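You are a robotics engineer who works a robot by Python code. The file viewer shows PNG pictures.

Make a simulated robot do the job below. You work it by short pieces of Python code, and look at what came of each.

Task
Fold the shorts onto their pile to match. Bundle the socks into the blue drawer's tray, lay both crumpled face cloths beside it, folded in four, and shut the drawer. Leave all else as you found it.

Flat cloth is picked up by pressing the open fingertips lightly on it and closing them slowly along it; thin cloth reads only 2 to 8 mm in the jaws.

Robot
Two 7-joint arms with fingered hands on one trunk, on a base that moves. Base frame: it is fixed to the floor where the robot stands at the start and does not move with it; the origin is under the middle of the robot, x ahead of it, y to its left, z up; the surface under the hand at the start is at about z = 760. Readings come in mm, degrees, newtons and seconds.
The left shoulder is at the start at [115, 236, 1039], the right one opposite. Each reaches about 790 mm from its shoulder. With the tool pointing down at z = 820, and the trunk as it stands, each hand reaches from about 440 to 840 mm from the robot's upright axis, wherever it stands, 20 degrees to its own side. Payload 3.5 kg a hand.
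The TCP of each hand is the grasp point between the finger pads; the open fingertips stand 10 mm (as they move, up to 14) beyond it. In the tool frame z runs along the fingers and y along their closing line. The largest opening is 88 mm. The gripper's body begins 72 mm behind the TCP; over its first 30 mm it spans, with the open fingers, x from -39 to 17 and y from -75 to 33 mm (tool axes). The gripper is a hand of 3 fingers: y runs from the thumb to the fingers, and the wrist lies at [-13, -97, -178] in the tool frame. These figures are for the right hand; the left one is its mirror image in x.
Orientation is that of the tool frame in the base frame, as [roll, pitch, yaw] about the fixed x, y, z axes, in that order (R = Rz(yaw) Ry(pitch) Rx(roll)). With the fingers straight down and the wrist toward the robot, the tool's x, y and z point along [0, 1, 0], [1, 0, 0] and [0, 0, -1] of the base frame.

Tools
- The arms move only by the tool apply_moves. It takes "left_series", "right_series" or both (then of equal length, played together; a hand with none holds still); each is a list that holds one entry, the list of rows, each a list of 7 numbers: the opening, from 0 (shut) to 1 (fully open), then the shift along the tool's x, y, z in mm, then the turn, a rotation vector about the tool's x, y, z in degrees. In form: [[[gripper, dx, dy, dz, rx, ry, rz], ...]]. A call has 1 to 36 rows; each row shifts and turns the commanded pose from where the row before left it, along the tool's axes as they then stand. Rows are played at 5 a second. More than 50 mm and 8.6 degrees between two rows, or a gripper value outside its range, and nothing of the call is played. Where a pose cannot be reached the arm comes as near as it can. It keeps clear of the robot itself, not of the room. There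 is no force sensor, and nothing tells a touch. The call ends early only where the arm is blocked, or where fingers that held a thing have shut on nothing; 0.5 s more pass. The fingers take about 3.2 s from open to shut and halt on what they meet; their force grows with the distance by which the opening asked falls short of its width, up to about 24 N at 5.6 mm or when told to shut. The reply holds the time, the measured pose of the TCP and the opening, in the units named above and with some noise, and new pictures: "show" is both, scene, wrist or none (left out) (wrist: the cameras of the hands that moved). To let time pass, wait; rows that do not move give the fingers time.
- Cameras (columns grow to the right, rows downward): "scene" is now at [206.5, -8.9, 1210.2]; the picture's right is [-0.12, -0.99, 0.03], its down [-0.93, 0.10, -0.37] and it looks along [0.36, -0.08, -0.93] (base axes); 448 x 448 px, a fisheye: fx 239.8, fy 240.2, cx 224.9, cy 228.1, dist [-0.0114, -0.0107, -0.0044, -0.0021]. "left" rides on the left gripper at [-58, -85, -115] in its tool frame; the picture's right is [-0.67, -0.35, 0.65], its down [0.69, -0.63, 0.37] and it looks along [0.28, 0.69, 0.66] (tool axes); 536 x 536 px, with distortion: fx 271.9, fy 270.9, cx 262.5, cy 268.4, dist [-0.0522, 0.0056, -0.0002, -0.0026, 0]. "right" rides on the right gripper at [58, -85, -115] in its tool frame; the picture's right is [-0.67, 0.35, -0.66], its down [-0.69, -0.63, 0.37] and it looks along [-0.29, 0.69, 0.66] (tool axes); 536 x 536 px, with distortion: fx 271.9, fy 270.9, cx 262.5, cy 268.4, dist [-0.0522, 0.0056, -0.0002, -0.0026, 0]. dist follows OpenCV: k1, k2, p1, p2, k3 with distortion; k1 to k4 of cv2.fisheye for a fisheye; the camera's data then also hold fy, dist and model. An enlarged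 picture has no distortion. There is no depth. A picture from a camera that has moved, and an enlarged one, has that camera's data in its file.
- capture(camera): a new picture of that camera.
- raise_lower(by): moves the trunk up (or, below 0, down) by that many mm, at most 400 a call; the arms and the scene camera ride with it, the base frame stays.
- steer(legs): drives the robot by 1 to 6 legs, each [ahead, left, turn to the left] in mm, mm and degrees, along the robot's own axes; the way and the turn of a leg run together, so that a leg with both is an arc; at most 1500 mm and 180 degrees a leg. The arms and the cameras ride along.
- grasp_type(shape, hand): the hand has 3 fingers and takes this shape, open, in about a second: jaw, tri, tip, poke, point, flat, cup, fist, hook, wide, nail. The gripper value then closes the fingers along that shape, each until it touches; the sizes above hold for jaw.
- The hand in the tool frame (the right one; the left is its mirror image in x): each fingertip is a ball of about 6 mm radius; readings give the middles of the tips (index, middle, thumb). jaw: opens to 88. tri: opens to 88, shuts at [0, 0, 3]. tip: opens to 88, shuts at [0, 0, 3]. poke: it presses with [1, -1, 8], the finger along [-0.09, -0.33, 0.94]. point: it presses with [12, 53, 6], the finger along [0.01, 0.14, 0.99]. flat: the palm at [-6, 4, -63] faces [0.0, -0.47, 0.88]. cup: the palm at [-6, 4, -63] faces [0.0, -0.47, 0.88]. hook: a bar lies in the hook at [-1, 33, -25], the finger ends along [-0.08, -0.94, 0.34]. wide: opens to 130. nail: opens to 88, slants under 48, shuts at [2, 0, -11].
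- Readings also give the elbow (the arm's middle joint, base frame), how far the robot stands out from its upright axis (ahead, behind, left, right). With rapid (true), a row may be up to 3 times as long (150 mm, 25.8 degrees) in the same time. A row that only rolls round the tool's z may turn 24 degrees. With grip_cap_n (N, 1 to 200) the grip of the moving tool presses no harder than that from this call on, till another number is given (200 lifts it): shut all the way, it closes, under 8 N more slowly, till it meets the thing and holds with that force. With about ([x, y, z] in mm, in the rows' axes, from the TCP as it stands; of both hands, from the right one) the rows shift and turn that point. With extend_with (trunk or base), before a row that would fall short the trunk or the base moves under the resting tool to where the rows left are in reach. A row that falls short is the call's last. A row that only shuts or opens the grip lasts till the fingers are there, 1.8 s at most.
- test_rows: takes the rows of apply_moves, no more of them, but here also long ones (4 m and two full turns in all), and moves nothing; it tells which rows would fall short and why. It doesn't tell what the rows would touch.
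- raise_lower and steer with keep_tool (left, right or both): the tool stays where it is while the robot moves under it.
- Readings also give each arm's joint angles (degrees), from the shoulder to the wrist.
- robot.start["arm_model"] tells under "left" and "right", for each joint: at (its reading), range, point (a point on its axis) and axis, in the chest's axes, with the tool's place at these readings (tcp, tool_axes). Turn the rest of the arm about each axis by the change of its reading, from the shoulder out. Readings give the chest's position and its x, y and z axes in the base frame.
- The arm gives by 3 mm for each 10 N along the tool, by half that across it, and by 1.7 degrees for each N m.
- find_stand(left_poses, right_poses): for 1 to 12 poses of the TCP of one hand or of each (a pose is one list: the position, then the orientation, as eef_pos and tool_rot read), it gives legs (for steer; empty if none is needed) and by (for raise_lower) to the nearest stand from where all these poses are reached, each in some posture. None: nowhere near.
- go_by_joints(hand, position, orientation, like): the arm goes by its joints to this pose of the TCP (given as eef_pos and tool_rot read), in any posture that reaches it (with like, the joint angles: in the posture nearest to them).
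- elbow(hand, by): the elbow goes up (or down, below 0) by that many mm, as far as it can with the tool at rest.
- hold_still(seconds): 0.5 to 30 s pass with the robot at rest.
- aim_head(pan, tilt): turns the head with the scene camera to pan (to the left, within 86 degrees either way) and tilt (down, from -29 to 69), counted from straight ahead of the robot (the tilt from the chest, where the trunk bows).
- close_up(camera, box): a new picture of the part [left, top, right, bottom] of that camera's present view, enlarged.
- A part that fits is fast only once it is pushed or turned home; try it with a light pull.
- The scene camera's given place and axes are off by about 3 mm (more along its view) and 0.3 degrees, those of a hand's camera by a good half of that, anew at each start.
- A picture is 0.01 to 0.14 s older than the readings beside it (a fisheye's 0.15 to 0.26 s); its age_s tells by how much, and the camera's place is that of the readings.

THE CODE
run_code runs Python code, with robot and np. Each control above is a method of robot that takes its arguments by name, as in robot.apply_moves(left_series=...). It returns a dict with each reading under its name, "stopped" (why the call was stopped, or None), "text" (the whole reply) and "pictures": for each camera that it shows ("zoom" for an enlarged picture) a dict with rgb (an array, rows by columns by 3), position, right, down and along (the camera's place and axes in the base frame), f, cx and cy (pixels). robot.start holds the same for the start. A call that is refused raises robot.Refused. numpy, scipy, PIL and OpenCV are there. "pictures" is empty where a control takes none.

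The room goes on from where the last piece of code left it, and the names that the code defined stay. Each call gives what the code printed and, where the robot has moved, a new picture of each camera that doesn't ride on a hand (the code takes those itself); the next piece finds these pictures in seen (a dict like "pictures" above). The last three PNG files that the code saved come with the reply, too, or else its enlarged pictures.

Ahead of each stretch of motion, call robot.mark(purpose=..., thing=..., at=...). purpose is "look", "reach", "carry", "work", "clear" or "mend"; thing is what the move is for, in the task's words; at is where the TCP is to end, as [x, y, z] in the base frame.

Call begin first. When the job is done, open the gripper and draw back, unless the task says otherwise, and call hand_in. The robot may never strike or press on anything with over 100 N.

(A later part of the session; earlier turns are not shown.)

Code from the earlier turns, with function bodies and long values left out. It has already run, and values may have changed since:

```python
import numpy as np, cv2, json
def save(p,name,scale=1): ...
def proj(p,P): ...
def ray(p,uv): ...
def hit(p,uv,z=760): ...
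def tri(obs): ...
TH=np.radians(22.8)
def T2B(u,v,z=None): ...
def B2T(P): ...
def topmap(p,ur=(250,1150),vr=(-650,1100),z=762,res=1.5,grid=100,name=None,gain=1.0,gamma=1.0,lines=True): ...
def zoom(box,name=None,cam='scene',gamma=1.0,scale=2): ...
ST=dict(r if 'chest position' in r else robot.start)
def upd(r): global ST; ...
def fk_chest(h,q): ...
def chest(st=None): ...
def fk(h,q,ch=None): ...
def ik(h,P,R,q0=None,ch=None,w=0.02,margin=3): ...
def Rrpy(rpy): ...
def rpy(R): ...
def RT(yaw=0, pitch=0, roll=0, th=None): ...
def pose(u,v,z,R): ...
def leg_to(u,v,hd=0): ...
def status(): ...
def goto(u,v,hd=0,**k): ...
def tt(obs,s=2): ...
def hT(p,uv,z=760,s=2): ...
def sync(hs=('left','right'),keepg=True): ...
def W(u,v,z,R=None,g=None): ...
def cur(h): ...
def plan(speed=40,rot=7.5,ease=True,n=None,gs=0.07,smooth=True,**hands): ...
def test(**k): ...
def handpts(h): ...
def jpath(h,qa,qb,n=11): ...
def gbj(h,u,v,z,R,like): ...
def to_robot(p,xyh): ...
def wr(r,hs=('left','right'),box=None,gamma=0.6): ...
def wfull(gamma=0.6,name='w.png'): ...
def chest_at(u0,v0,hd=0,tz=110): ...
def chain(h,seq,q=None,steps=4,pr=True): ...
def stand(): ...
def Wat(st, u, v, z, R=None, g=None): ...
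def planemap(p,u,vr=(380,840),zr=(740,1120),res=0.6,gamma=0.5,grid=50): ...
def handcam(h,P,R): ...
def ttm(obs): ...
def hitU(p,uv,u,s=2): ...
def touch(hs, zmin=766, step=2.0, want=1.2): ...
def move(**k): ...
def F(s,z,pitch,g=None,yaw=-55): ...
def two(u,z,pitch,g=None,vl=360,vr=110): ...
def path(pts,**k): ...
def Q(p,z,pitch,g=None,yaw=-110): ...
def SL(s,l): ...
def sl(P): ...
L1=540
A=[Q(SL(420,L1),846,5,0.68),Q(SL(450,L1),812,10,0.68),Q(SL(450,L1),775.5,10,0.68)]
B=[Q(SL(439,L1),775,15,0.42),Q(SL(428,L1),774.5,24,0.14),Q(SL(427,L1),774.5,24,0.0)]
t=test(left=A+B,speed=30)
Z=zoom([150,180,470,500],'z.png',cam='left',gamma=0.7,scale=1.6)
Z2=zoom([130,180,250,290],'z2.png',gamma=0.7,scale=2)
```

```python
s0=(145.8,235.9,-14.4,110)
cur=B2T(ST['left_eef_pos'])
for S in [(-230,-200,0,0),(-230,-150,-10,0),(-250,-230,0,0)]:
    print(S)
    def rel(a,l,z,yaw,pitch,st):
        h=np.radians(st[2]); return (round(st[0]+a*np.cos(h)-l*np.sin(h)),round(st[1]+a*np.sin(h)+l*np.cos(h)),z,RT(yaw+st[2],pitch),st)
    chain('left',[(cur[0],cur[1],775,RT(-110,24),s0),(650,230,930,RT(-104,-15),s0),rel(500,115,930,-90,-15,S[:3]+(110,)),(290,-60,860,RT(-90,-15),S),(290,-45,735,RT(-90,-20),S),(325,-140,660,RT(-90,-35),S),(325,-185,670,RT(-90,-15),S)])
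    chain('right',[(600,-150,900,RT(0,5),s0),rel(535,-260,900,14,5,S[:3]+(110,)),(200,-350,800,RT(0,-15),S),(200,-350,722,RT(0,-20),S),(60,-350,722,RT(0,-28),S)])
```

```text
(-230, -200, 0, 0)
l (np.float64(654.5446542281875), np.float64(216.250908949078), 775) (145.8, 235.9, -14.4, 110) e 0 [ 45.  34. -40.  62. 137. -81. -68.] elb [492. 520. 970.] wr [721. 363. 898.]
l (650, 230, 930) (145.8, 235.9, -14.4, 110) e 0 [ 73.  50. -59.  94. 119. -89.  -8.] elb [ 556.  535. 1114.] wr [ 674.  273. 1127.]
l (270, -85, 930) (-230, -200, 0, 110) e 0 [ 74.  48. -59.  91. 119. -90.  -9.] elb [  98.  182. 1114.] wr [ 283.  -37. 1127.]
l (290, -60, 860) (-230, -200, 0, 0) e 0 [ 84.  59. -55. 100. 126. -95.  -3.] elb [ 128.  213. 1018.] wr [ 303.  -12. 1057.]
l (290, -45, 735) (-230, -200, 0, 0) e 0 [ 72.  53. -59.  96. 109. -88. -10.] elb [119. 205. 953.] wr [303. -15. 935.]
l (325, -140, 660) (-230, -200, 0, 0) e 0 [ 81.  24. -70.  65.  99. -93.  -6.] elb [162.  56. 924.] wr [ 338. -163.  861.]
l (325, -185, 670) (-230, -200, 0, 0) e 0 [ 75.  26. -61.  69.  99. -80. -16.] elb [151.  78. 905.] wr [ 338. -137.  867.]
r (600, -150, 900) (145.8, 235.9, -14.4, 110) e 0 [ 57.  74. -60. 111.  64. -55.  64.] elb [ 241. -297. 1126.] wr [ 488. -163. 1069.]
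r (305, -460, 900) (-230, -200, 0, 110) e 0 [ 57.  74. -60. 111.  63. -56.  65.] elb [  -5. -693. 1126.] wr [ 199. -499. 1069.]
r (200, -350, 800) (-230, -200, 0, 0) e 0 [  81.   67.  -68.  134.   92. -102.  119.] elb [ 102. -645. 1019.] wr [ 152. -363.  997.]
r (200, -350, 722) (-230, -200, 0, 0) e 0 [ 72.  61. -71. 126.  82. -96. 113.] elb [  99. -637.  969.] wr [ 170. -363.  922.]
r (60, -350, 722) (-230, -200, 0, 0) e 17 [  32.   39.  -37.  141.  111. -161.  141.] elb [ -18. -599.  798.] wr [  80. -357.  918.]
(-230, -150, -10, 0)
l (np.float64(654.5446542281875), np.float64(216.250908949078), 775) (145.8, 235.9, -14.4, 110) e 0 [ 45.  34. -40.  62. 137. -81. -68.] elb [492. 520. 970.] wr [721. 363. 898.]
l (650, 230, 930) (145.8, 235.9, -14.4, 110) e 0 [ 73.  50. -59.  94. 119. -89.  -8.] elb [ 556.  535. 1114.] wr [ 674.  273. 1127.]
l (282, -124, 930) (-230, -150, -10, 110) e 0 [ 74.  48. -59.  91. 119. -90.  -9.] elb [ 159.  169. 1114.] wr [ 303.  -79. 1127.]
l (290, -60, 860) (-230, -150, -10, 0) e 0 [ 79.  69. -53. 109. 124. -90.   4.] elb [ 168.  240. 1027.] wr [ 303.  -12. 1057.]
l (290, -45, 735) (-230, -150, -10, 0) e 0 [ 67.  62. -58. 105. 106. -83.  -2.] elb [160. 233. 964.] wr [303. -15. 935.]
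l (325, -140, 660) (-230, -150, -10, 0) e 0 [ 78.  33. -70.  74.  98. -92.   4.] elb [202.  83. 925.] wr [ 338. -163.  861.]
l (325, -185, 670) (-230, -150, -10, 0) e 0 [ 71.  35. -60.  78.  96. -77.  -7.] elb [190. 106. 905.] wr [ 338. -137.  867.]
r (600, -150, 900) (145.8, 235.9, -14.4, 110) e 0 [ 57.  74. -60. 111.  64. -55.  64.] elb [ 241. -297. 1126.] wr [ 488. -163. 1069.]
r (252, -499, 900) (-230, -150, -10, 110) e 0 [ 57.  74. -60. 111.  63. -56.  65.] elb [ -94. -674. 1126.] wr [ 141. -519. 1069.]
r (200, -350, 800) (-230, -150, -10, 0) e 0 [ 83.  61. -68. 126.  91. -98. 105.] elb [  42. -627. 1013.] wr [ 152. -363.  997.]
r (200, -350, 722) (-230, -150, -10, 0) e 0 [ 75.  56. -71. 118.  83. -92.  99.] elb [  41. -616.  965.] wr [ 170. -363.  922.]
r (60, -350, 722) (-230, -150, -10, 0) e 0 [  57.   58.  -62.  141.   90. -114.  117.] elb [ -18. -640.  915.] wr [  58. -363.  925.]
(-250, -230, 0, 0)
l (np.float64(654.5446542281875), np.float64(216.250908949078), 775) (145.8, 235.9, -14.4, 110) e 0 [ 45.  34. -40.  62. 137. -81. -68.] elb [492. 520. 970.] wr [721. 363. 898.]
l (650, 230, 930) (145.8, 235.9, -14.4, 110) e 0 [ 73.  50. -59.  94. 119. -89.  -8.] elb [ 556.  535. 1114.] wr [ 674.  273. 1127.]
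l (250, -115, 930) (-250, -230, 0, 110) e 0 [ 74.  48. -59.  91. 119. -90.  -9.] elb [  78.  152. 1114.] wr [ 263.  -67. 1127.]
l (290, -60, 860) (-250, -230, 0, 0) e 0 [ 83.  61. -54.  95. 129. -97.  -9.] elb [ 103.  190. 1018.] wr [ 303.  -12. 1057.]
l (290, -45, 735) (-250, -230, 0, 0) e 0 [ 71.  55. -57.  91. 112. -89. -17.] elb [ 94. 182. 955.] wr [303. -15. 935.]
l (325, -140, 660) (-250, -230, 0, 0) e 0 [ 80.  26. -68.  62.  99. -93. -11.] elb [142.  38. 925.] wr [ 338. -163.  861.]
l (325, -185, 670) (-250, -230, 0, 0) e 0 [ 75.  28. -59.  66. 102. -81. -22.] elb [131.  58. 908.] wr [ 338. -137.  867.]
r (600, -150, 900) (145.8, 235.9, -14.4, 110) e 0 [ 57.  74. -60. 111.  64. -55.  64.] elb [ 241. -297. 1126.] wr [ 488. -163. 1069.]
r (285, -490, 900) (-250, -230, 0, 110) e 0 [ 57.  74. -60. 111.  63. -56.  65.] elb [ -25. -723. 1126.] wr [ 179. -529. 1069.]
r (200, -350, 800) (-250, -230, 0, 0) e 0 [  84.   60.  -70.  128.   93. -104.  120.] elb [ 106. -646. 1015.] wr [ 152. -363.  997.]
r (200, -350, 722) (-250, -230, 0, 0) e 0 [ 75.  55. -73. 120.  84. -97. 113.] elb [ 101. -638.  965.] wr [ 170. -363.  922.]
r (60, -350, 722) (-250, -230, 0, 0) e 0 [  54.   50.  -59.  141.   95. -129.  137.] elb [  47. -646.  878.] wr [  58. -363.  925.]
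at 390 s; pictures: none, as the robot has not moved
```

```python
print(robot.start['arm_model']['right']['range'])
S=(-245,-140,-8,0)
for yaw,pit,v in [(20,-10,-330),(25,0,-350),(30,-15,-380),(15,0,-400)]:
    print(yaw,pit,v)
    chain('right',[(600,-150,900,RT(0,5),s0),rel(535,-260,900,14,5,S[:3]+(110,)),(195,v,800,RT(yaw,pit),S),(195,v,722,RT(yaw,pit),S),(55,v,722,RT(yaw,pit-5),S)])
chain('left',[(cur[0],cur[1],775,RT(-110,24),s0),(650,230,930,RT(-104,-15),s0),rel(500,115,930,-90,-15,S[:3]+(110,)),(290,-60,860,RT(-90,-15),S),(290,-45,735,RT(-90,-20),S),(325,-140,660,RT(-90,-35),S),(325,-185,670,RT(-90,-15),S),(165,-45,735,RT(-90,-20),S),(165,-140,660,RT(-90,-35),S)])
```

```text
[[-66.0, 170.0], [-23.0, 147.0], [-147.0, 147.0], [2.0, 144.0], [-164.0, 164.0], [-164.0, 164.0], [-172.0, 172.0]]
20 -10 -330
r (600, -150, 900) (145.8, 235.9, -14.4, 110) e 0 [ 57.  74. -60. 111.  64. -55.  64.] elb [ 241. -297. 1126.] wr [ 488. -163. 1069.]
r (249, -472, 900) (-245, -140, -8, 110) e 0 [ 57.  74. -60. 111.  63. -56.  65.] elb [ -91. -659. 1126.] wr [ 139. -496. 1069.]
r (195, -330, 800) (-245, -140, -8, 0) e 0 [ 78.  65. -64. 128.  84. -85.  80.] elb [  21. -626. 1006.] wr [ 139. -364.  992.]
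r (195, -330, 722) (-245, -140, -8, 0) e 0 [ 68.  60. -68. 123.  69. -79.  77.] elb [  13. -619.  956.] wr [ 139. -364.  914.]
r (55, -330, 722) (-245, -140, -8, 0) e 15 [   8.  -20.   -6.  141.   52. -154.   32.] elb [-190. -282.  749.] wr [  33. -355.  914.]
25 0 -350
r (600, -150, 900) (145.8, 235.9, -14.4, 110) e 0 [ 57.  74. -60. 111.  64. -55.  64.] elb [ 241. -297. 1126.] wr [ 488. -163. 1069.]
r (249, -472, 900) (-245, -140, -8, 110) e 0 [ 57.  74. -60. 111.  63. -56.  65.] elb [ -91. -659. 1126.] wr [ 139. -496. 1069.]
r (195, -350, 800) (-245, -140, -8, 0) e 0 [ 68.  73. -59. 133.  70. -71.  70.] elb [ -24. -654. 1001.] wr [ 113. -402.  978.]
r (195, -350, 722) (-245, -140, -8, 0) e 0 [ 58.  67. -63. 127.  55. -65.  68.] elb [ -31. -646.  950.] wr [ 113. -402.  900.]
r (55, -350, 722) (-245, -140, -8, 0) e 32 [   6.   -6.    0.  141.   66. -139.   25.] elb [-206. -354.  731.] wr [  24. -403.  895.]
30 -15 -380
r (600, -150, 900) (145.8, 235.9, -14.4, 110) e 0 [ 57.  74. -60. 111.  64. -55.  64.] elb [ 241. -297. 1126.] wr [ 488. -163. 1069.]
r (249, -472, 900) (-245, -140, -8, 110) e 0 [ 57.  74. -60. 111.  63. -56.  65.] elb [ -91. -659. 1126.] wr [ 139. -496. 1069.]
r (195, -380, 800) (-245, -140, -8, 0) e 0 [ 77.  73. -63. 123.  94. -78.  55.] elb [  -7. -647. 1024.] wr [ 160. -415.  997.]
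r (195, -380, 722) (-245, -140, -8, 0) e 0 [ 67.  67. -66. 119.  81. -72.  53.] elb [  -8. -640.  977.] wr [ 160. -415.  919.]
r (55, -380, 722) (-245, -140, -8, 0) e 5 [  15.   19.   -8.  141.  100. -161.   66.] elb [-171. -484.  743.] wr [  42. -407.  920.]
15 0 -400
r (600, -150, 900) (145.8, 235.9, -14.4, 110) e 0 [ 57.  74. -60. 111.  64. -55.  64.] elb [ 241. -297. 1126.] wr [ 488. -163. 1069.]
r (249, -472, 900) (-245, -140, -8, 110) e 0 [ 57.  74. -60. 111.  63. -56.  65.] elb [ -91. -659. 1126.] wr [ 139. -496. 1069.]
r (195, -400, 800) (-245, -140, -8, 0) e 0 [ 64.  80. -57. 134.  69. -70.  76.] elb [ -57. -671. 1018.] wr [ 105. -437.  978.]
r (195, -400, 722) (-245, -140, -8, 0) e 0 [ 55.  73. -60. 128.  53. -64.  75.] elb [ -58. -664.  967.] wr [ 105. -437.  900.]
r (55, -400, 722) (-245, -140, -8, 0) e 32 [   4.   22.    0.  141.   71. -119.   40.] elb [-230. -499.  751.] wr [  15. -452.  895.]
l (np.float64(654.5446542281875), np.float64(216.250908949078), 775) (145.8, 235.9, -14.4, 110) e 0 [ 45.  34. -40.  62. 137. -81. -68.] elb [492. 520. 970.] wr [721. 363. 898.]
l (650, 230, 930) (145.8, 235.9, -14.4, 110) e 0 [ 73.  50. -59.  94. 119. -89.  -8.] elb [ 556.  535. 1114.] wr [ 674.  273. 1127.]
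l (266, -96, 930) (-245, -140, -8, 110) e 0 [ 74.  48. -59.  91. 119. -90.  -9.] elb [ 133.  193. 1114.] wr [ 285.  -51. 1127.]
l (290, -60, 860) (-245, -140, -8, 0) e 0 [ 83.  62. -55. 103. 124. -92.   3.] elb [ 159.  234. 1021.] wr [ 303.  -12. 1057.]
l (290, -45, 735) (-245, -140, -8, 0) e 0 [ 71.  56. -59.  99. 107. -85.  -3.] elb [150. 228. 958.] wr [303. -15. 935.]
l (325, -140, 660) (-245, -140, -8, 0) e 0 [ 80.  26. -70.  63.  99. -92.  -1.] elb [181.  69. 927.] wr [ 338. -163.  861.]
l (325, -185, 670) (-245, -140, -8, 0) e 0 [ 75.  29. -61.  69.  98. -77. -12.] elb [172.  94. 908.] wr [ 338. -137.  867.]
l (165, -45, 735) (-245, -140, -8, 0) e 0 [ 65.  64. -62. 128.  96. -83.  18.] elb [123. 266. 962.] wr [178. -15. 935.]
l (165, -140, 660) (-245, -140, -8, 0) e 0 [ 75.  34. -77. 104.  92. -97.  33.] elb [170. 120. 911.] wr [ 178. -163.  861.]
at 390 s; pictures: none, as the robot has not moved
```

```python
S=(-280,-60,-25,0)
chain('right',[(600,-150,900,RT(0,5),s0),rel(535,-260,900,14,5,S[:3]+(110,)),(195,-240,800,RT(0,-12),S),(195,-240,722,RT(0,-15),S),(55,-240,722,RT(0,-22),S)])
chain('left',[(cur[0],cur[1],775,RT(-110,24),s0),(630,160,930,RT(-95,-15),s0),rel(488,47,930,-81,-15,S[:3]+(110,)),(290,-60,860,RT(-90,-15),S),(290,-45,735,RT(-90,-20),S),(325,-140,660,RT(-90,-35),S),(325,-185,670,RT(-90,-15),S),(165,-45,735,RT(-90,-20),S),(165,-140,660,RT(-90,-35),S)])
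P=[Q(SL(418,L1),805,18),Q(SL(392,L1),865,2),Q(SL(385,535),930,-10,yaw=-100)]
t=test(left=P,speed=25); print(t['text'][:40])
if 'every row' in t['text']:
    robot.mark(purpose='carry',thing='green face cloth',at=list(T2B(325,-140,660)))
    r=move(left=P,speed=22,rot=6)
    Z2=zoom([130,150,260,280],'z2.png',gamma=0.7,scale=2)
    d=wfull(0.7)
```

```text
r (600, -150, 900) (145.8, 235.9, -14.4, 110) e 0 [ 57.  74. -60. 111.  64. -55.  64.] elb [ 241. -297. 1126.] wr [ 488. -163. 1069.]
r (95, -522, 900) (-280, -60, -25, 110) e 0 [ 57.  74. -60. 111.  63. -56.  65.] elb [-285. -602. 1126.] wr [ -17. -513. 1069.]
r (195, -240, 800) (-280, -60, -25, 0) e 0 [ 91.  32. -70. 100.  87. -96.  91.] elb [ -28. -488.  990.] wr [ 137. -253.  994.]
r (195, -240, 722) (-280, -60, -25, 0) e 0 [ 84.  28. -73.  93.  79. -89.  86.] elb [ -33. -475.  945.] wr [ 147. -253.  919.]
r (55, -240, 722) (-280, -60, -25, 0) e 0 [ 82.  39. -79. 122.  85. -99. 107.] elb [ -66. -521.  952.] wr [  32. -253.  923.]
l (np.float64(654.5446542281875), np.float64(216.250908949078), 775) (145.8, 235.9, -14.4, 110) e 0 [ 45.  34. -40.  62. 137. -81. -68.] elb [492. 520. 970.] wr [721. 363. 898.]
l (630, 160, 930) (145.8, 235.9, -14.4, 110) e 0 [ 78.  41. -63.  92. 111. -86.   9.] elb [ 567.  482. 1115.] wr [ 647.  206. 1127.]
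l (182, -224, 930) (-280, -60, -25, 110) e 0 [ 78.  41. -63.  92. 111. -86.   8.] elb [ 179.  104. 1114.] wr [ 207. -182. 1127.]
l (290, -60, 860) (-280, -60, -25, 0) e 0 [ 75.  76. -51. 106. 122. -87.   7.] elb [ 188.  250. 1037.] wr [ 303.  -12. 1057.]
l (290, -45, 735) (-280, -60, -25, 0) e 0 [ 64.  69. -56. 102. 106. -79.   2.] elb [185. 244. 979.] wr [303. -15. 935.]
l (325, -140, 660) (-280, -60, -25, 0) e 0 [ 77.  38. -67.  65. 101. -90.   3.] elb [204.  82. 933.] wr [ 338. -163.  861.]
l (325, -185, 670) (-280, -60, -25, 0) e 0 [ 71.  41. -58.  71.  98. -73.  -7.] elb [199. 109. 917.] wr [ 338. -137.  867.]
l (165, -45, 735) (-280, -60, -25, 0) e 0 [ 60.  74. -59. 130.  93. -77.  26.] elb [171. 269. 983.] wr [178. -15. 935.]
l (165, -140, 660) (-280, -60, -25, 0) e 0 [ 71.  43. -73. 103.  93. -94.  38.] elb [200. 118. 919.] wr [ 178. -163.  861.]
9 rows: every row is in reach
left fingertips at the last pose, as now bent (base frame): [[515.0, 395.0, 924.0], [530.0, 397.0, 924.0], [514.0, 416.0, 931.0]]
every row is in reach
left fingertips at
left at [635.5 177.5 929.2] err [ 1.  -1.4 -0.8] 0.2 gap 14.9 tips [[-4.4, 13.0, 2.4], [9.4, 12.9, 2.6], [-1.1, -9.2, 1.7]] elbow [ 562.8  513.  1115. ] t 393.0
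at 394 s; pictures: scene, z2.png, w.png
```

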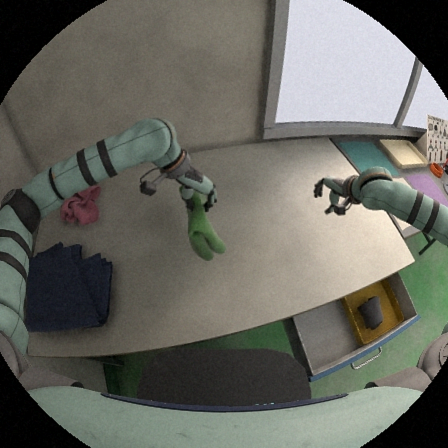

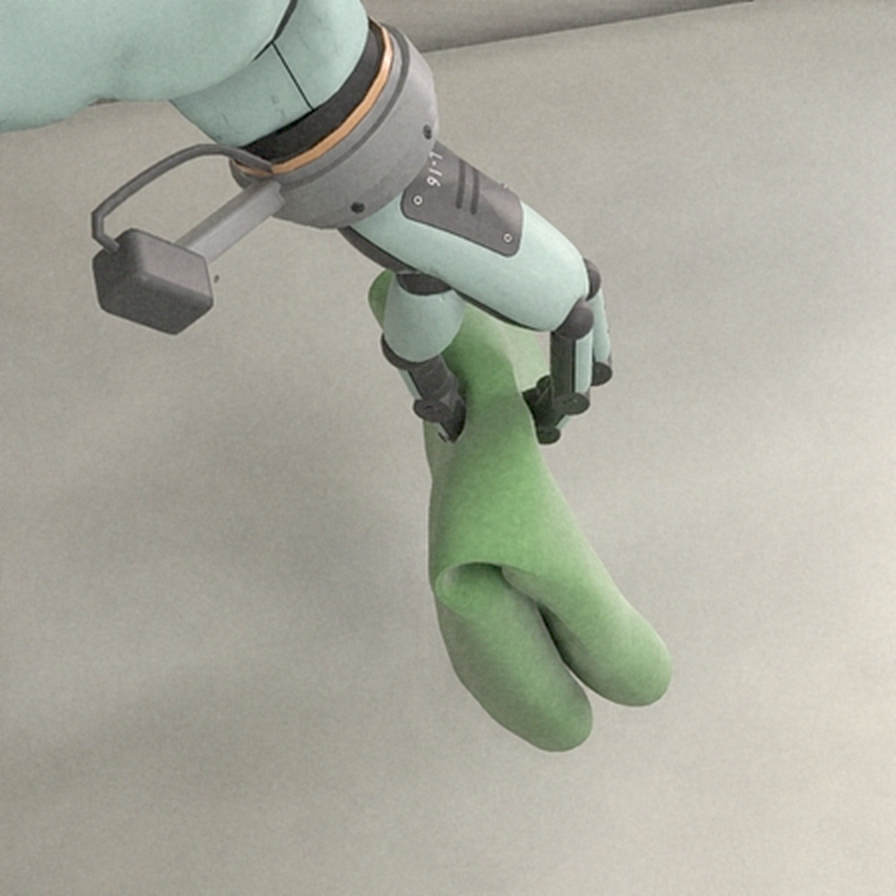

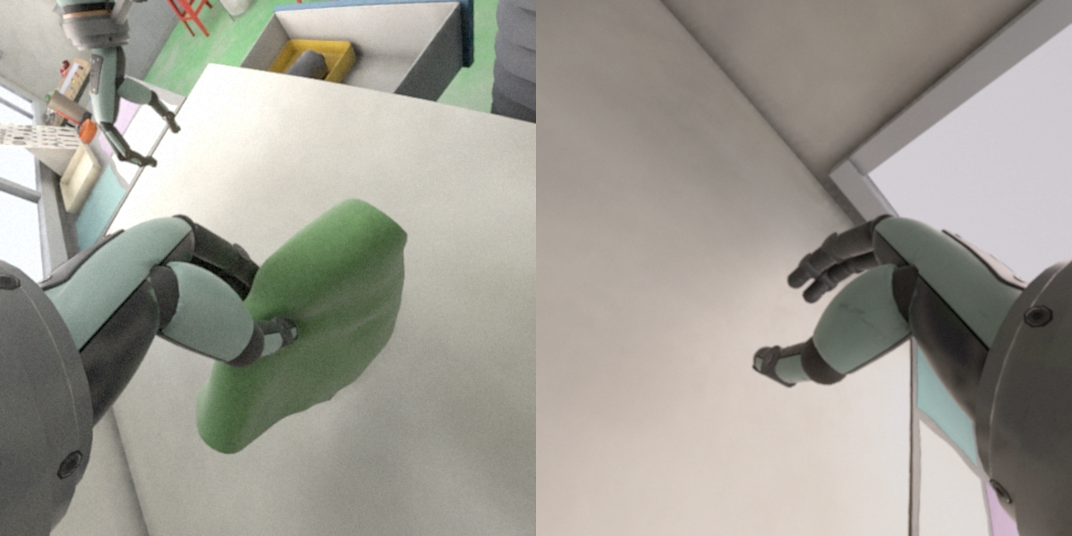

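```python
Zp0=zoom([50,170,115,235],'pink0.png',gamma=0.7,scale=2)
l1=leg_to(-60,200,-20)
sv=ST['robot x, y, heading']; ST['robot x, y, heading']=[*T2B(-60,200)[:2],np.degrees(TH)-20]; l2=leg_to(-280,-60,-25); ST['robot x, y, heading']=sv
print(l1,l2)
r=upd(robot.steer(legs=[l1,l2])); sync(('left','right')); status()
```

```text
[-186.0648556587931, -95.22095007926283, -5.6] [-103.78873478664691, -324.50199143789024, -5.0]
t 397.9 stop None base uv [-280.2  -53.2] hd -25.1 chest z 1162.1 [-239.0, 216.0]
  left [ 187.3 -204.5  929.6] [-169.9, -0.1, 2.2] gap 14.5 q [75.0, 45.6, -62.1, 94.9, 113.4, -80.2, -2.2]
  right [  92.  -520.5  899.9] [175.1, -0.2, 102.4] gap 42.6 q [56.3, 74.8, -60.1, 110.7, 63.8, -54.1, 62.9]
at 398 s; pictures: scene, pink0.png
```

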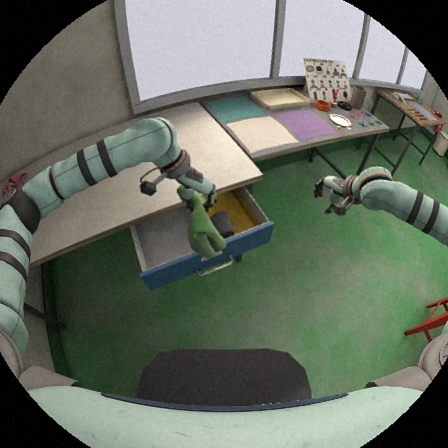

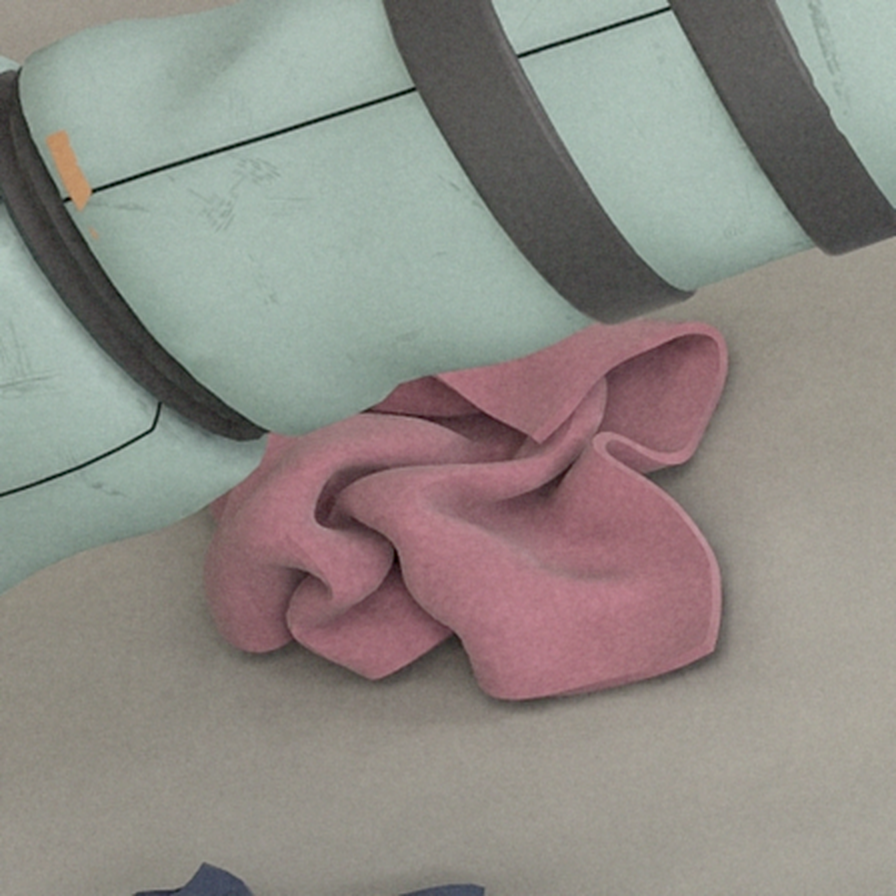

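```python
Zd=zoom([120,155,290,325],'z.png',gamma=0.7,scale=2)
p=seen['scene']
topmap(Zd,(100,450),(-500,50),732,0.55,50,'top.png',gamma=0.7)
```

```text
at 399 s; pictures: z.png, top.png
```

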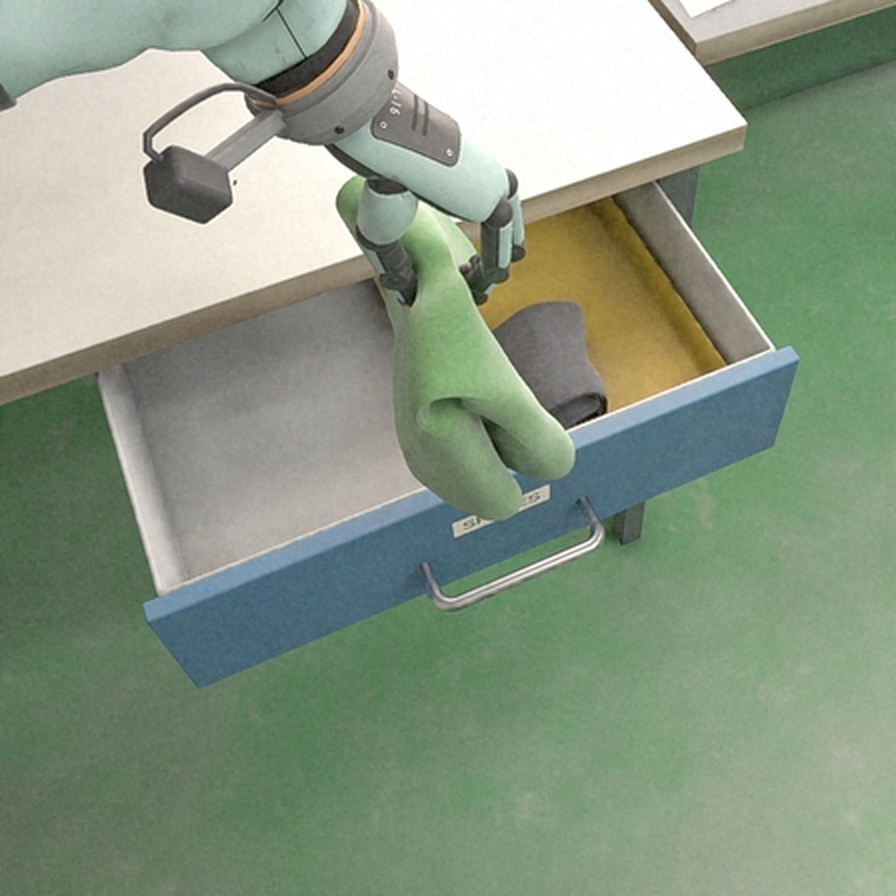

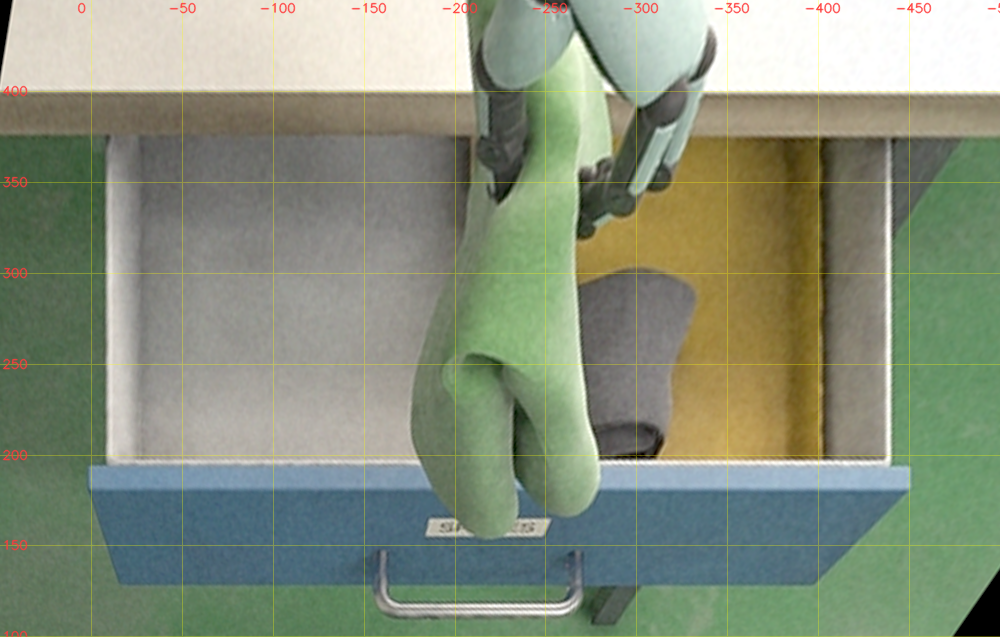

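```python
PL=[W(240,-130,965,RT(-105,-12)),W(300,-75,1000,RT(-90,-15))]
PR=[W(140,-420,905,RT(-6,-3),0.45),W(188,-300,905,RT(0,-10),0.42)]
t=test(left=PL,right=PR,speed=30); print(t['text'][:40])
if 'every row' in t['text']:
    robot.mark(purpose='reach',thing='blue drawer',at=list(T2B(188,-300,720)))
    r=move(left=PL,right=PR,speed=30,rot=5)
    r=upd(robot.raise_lower(by=-120)); sync(('left','right')); status()
    print(B2T(ST['left_elbow']),B2T(ST['right_elbow']))
    d=wfull(0.7)
```

```text
11 rows: every row is in reach
left fingertips at the last pose, as now bent (base frame): [[307.0, 36.0, 994.0], [319.0, 41.0, 994.0], [301.0, 56.0, 1001.0]]
right fingertips at the last pose, as now bent (base frame): [[312.0, -187.0, 897.0], [319.0, -201.0, 897.0], [265.0, -214.0, 907.0]]
every row is in reach
left fingertips at
left at [301.  -74.3 999.3] err [ 1.   0.7 -0.7] 0.3 gap 12.5 tips [[-4.3, 11.7, 3.2], [8.9, 12.4, 2.9], [0.2, -9.3, 2.5]] elbow [ 169.4  224.9 1174. ] t 402.8
right at [ 189.7 -299.3  904.2] err [ 1.7  0.7 -0.8] 0.1 gap 37.3 tips [[5.1, 24.4, 3.5], [-9.0, 25.1, 3.4], [0.2, -25.1, 2.3]] elbow [ -99.2 -494.2 1111. ] t 402.8
t 404.9 stop None base uv [-280.2  -53.2] hd -25.1 chest z 1031.5 [-119.0, 336.0]
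  left [299.6 -73.3 881.8] [-165.1, 0.3, 22.6] gap 12.5 q [81.8, 74.6, -50.9, 103.9, 126.7, -92.1, 10.4]
  right [ 187.9 -299.   786.7] [-170.0, 0.0, 112.7] gap 37.3 q [87.3, 43.6, -67.6, 107.3, 84.1, -91.3, 85.5]
[ 201.2  238.7 1039. ] [ -64.6 -530.4  980. ]
at 405 s; pictures: scene, w.png
```

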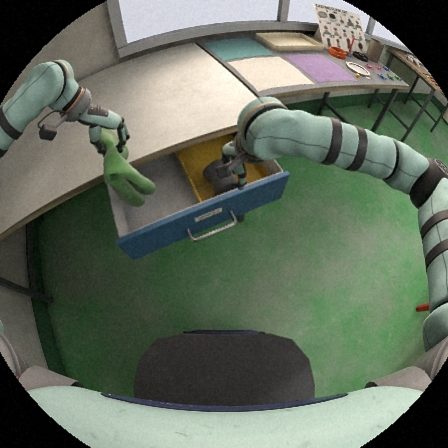

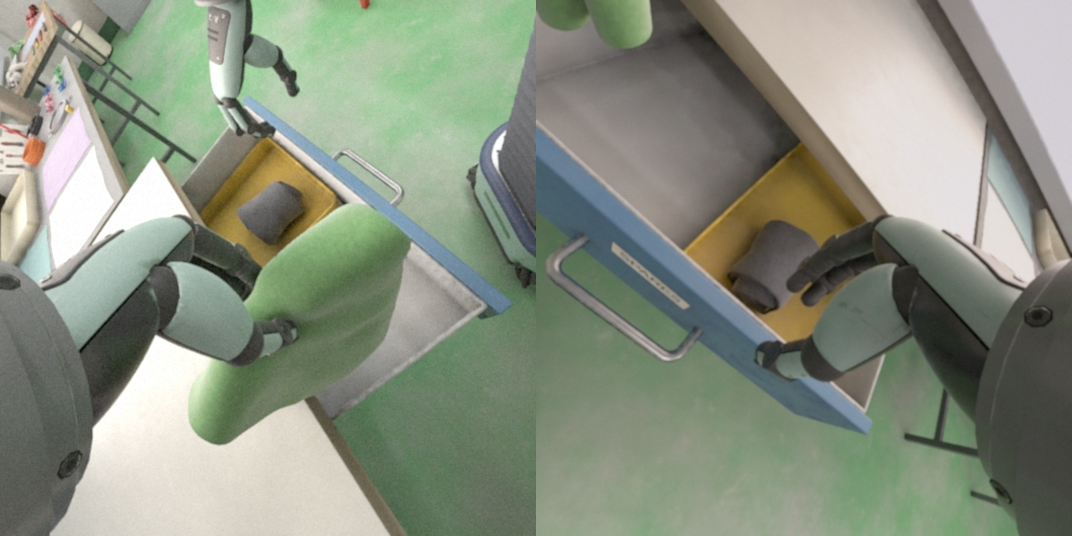

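```python
Zr=zoom([60,0,320,260],'z.png',cam='right',gamma=0.45,scale=2)
topmap(d['right'],(180,680),(-450,20),625,0.6,50,'top.png',gamma=0.45)
```

```text
at 407 s; pictures: z.png, top.png
```

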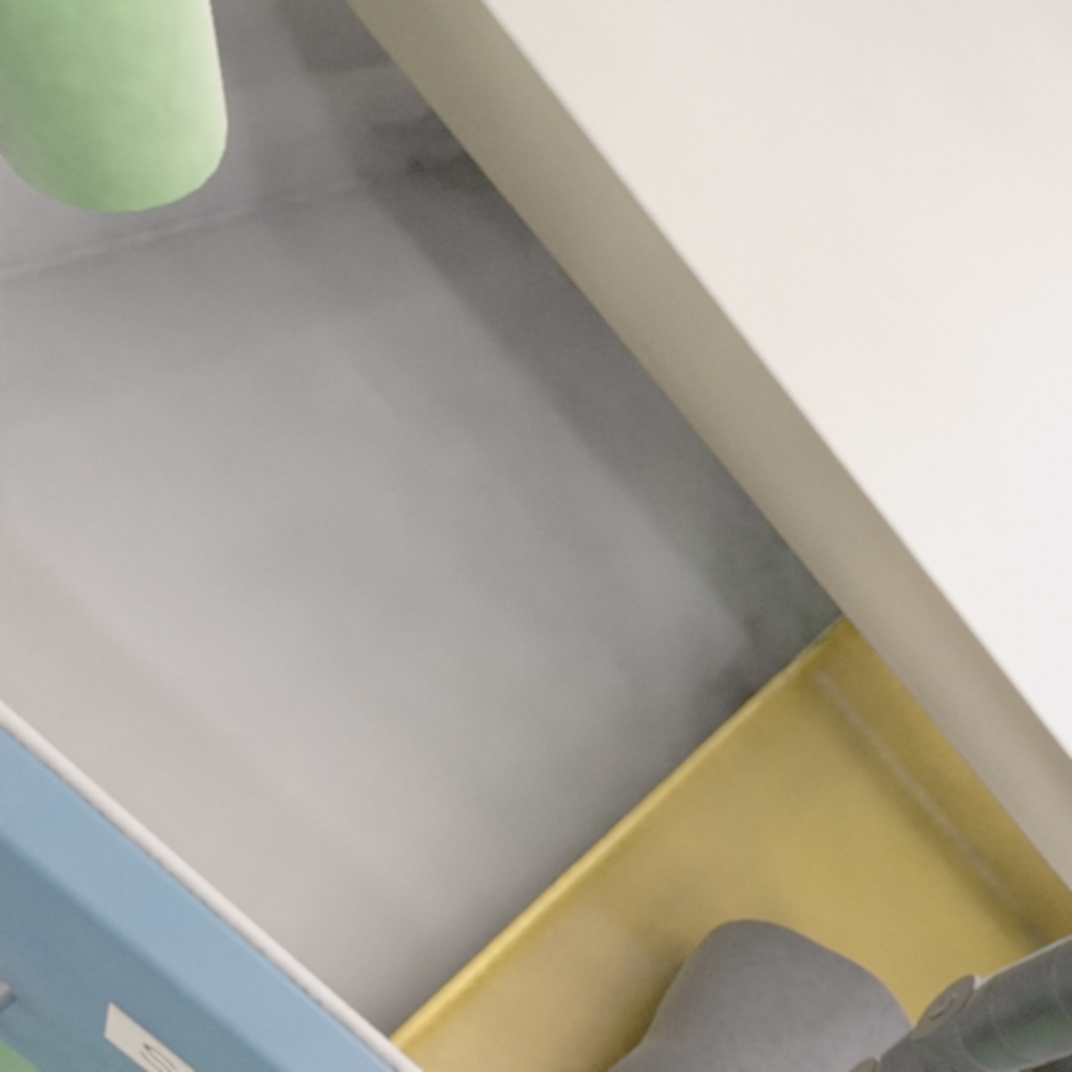

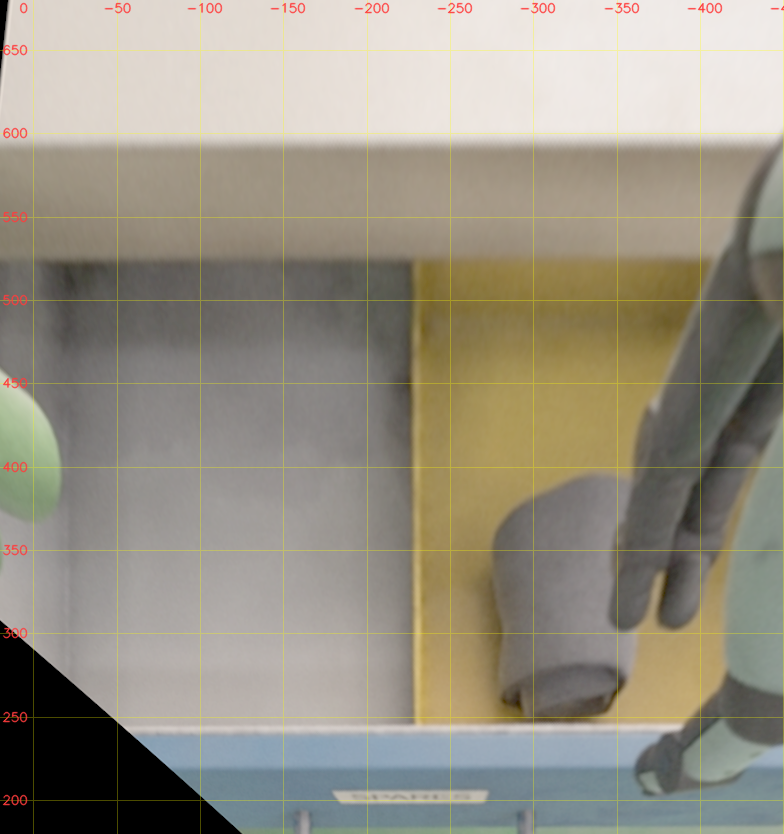

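```python
r=move(right=[W(188,-300,750,RT(0,-10)),W(186,-300,724,RT(0,-10))],speed=18)
robot.mark(purpose='work',thing='blue drawer',at=list(T2B(120,-300,722)))
r=move(right=[W(148,-300,722,RT(0,-12))],speed=8)
print(B2T(ST['right_eef_pos']))
Zd=zoom([100,120,310,300],'z.png',gamma=0.7,scale=2)
topmap(Zd,(60,450),(-500,50),732,0.55,50,'top.png',gamma=0.7)
```

```text
right at [ 187.6 -300.5  722.1] err [ 1.6 -0.5 -1.9] 0.2 gap 37.3 tips [[5.1, 24.4, 3.5], [-9.0, 25.1, 3.4], [0.2, -25.1, 2.3]] elbow [ -73.  -524.7  939. ] t 408.2
right at [ 153.3 -300.9  721.8] err [ 5.3 -0.9 -0.2] 0.7 gap 37.0 tips [[4.8, 23.2, 4.2], [-10.2, 23.8, 2.8], [0.2, -25.1, 2.3]] elbow [ -86.5 -538.6  941. ] t 410.0
[ 153.3 -300.9  721.8]
at 410 s; pictures: scene, z.png, top.png
```

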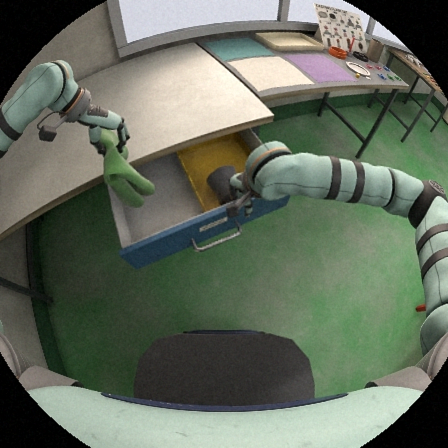

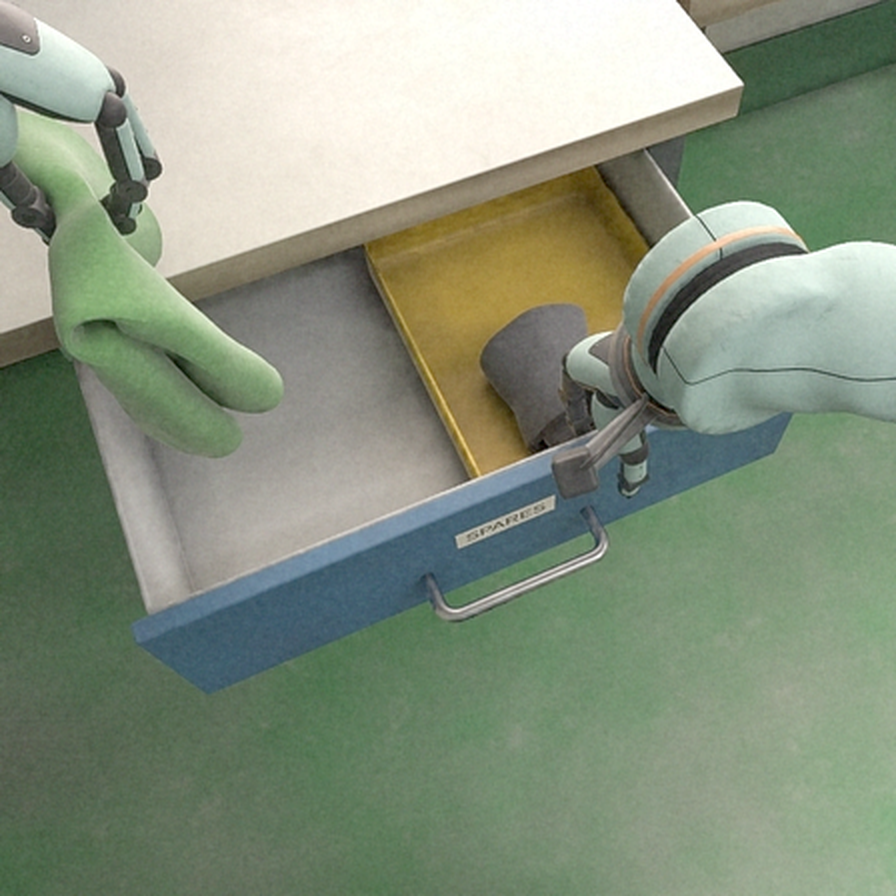

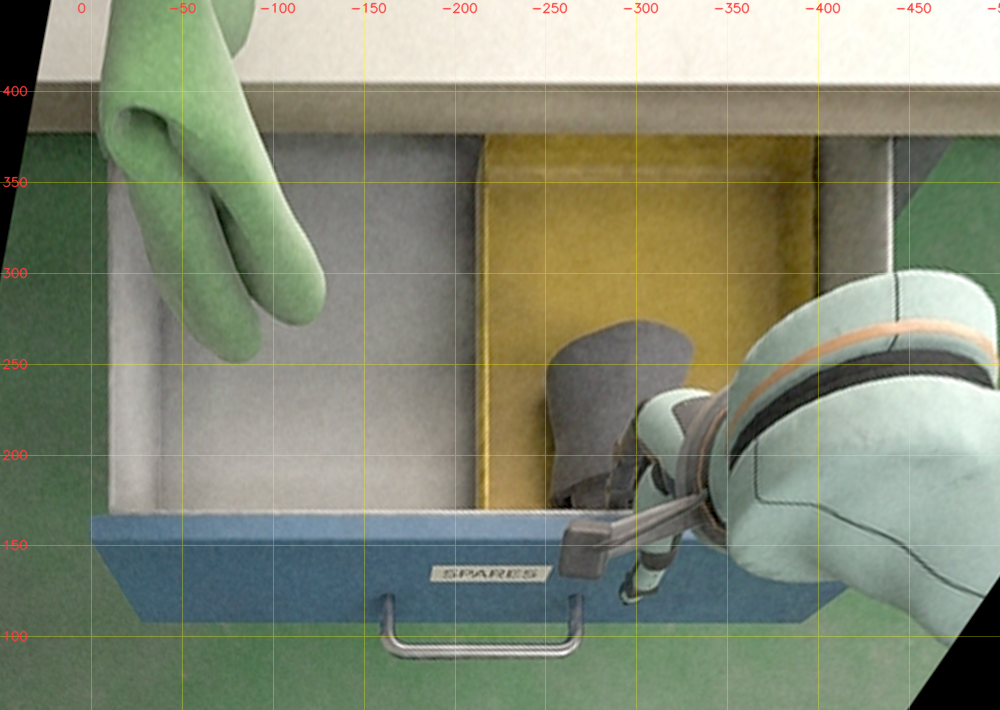

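```python
for u in (141,128,116):
    r=move(right=[W(u,-300,722,RT(0,-12))],speed=7,ease=False)
    e=B2T(ST['right_eef_pos'])[0]-u
    if e>7.5 or r['stopped']: break
Zd=zoom([100,120,310,300],None)
topmap(Zd,(60,450),(-500,50),732,0.55,50,'top.png',gamma=0.7)
```

```text
right at [ 145.6 -301.1  721.5] err [ 4.6 -1.1 -0.5] 0.4 gap 36.6 tips [[4.8, 22.8, 3.2], [-9.4, 24.5, 3.0], [0.2, -25.1, 2.3]] elbow [ -90.8 -541.1  941. ] t 410.8
right at [ 132.8 -300.5  721.6] err [ 4.8 -0.5 -0.4] 0.5 gap 37.3 tips [[4.7, 25.0, 3.3], [-10.0, 24.4, 2.8], [0.2, -25.1, 2.3]] elbow [ -95.9 -545.5  941. ] t 411.7
right at [ 121.3 -300.7  721.7] err [ 5.3 -0.7 -0.3] 0.5 gap 37.6 tips [[4.7, 25.0, 3.3], [-9.7, 25.4, 3.4], [0.2, -25.1, 2.3]] elbow [-102.3 -550.4  941. ] t 412.7
at 413 s; pictures: scene, top.png
```

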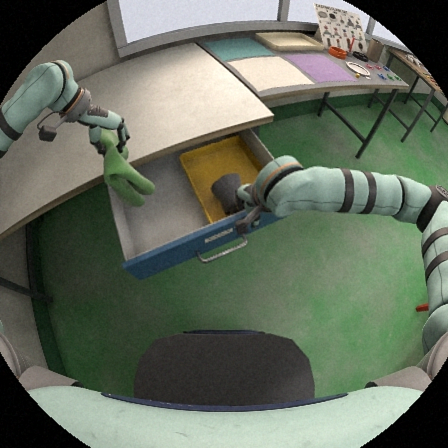

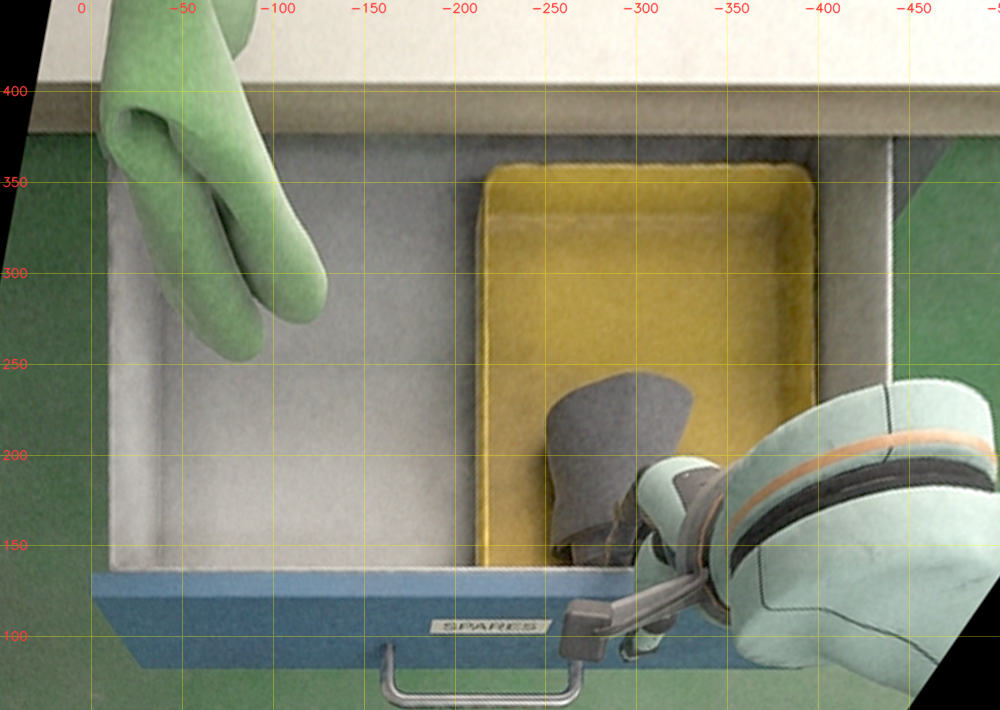

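```python
d=wfull(0.5)
Zr=zoom([60,0,360,300],'z.png',cam='right',gamma=0.45,scale=2)
topmap(Zr,(130,680),(-450,20),625,0.6,50,'top.png',gamma=0.45)
```

```text
at 413 s; pictures: w.png, z.png, top.png
```

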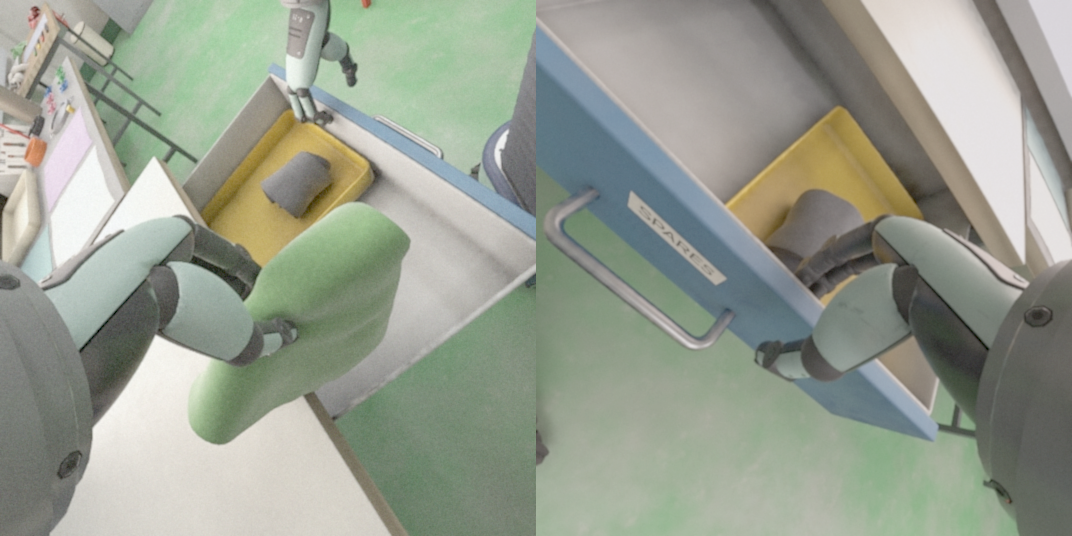

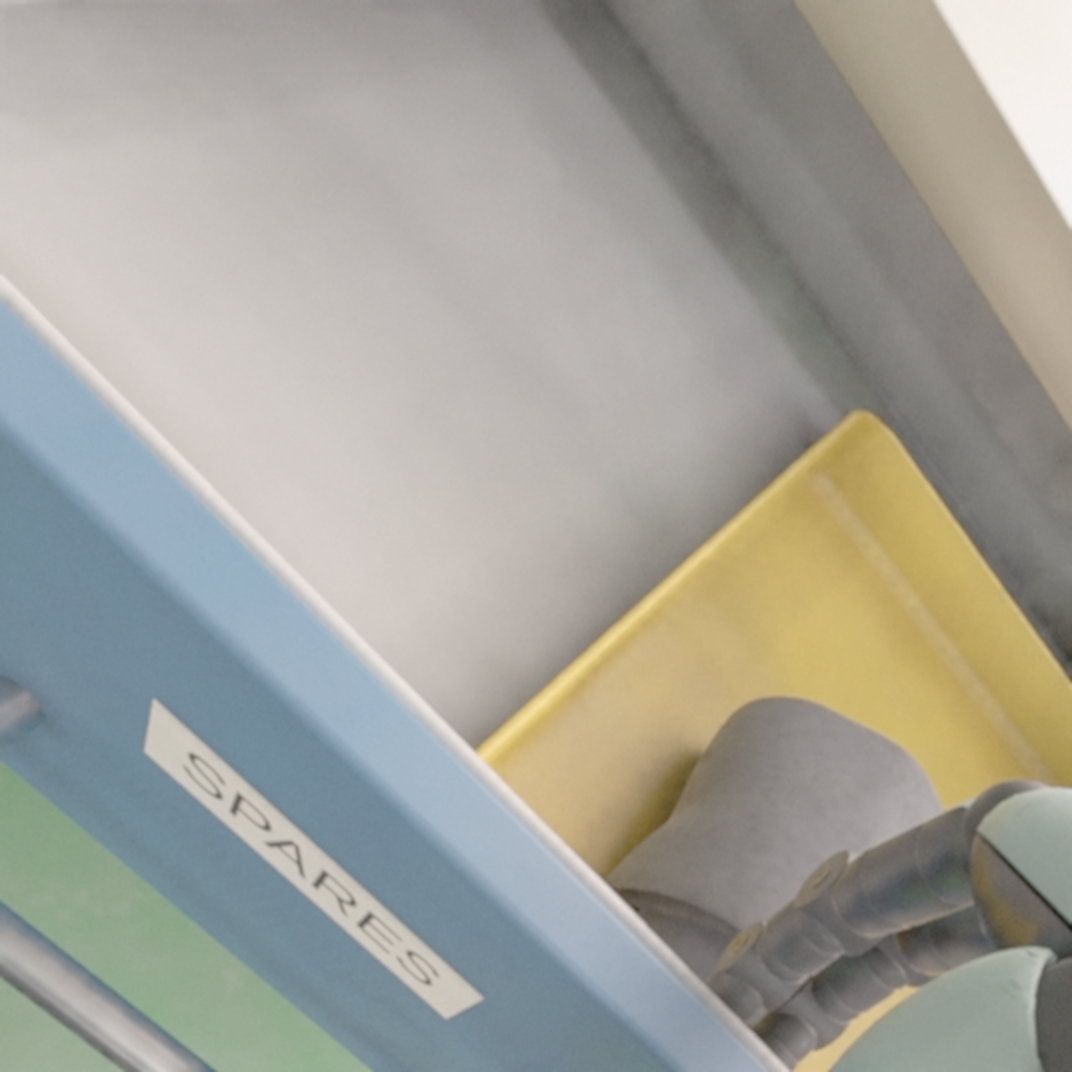

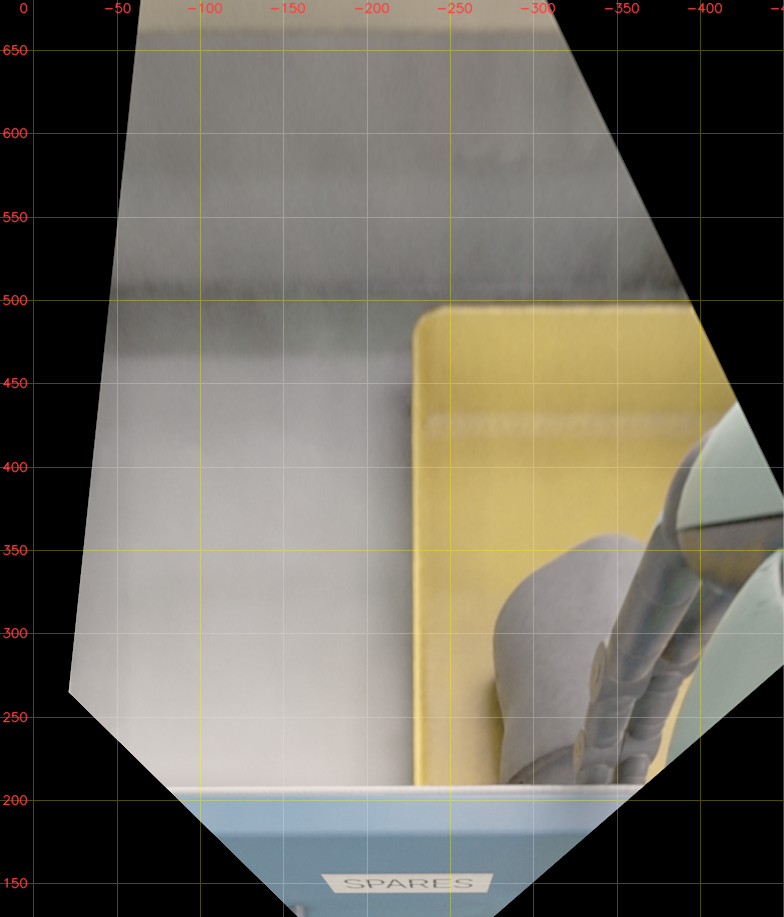

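```python
Zr2=zoom([300,60,500,260],'z.png',cam='right',gamma=0.4,scale=2)
Zr3=zoom([100,0,300,160],'z2.png',cam='right',gamma=0.4,scale=1.5)
topmap(d['right'],(300,800),(-560,0),625,0.7,50,'top.png',gamma=0.4)
```

```text
at 413 s; pictures: z.png, z2.png, top.png
```

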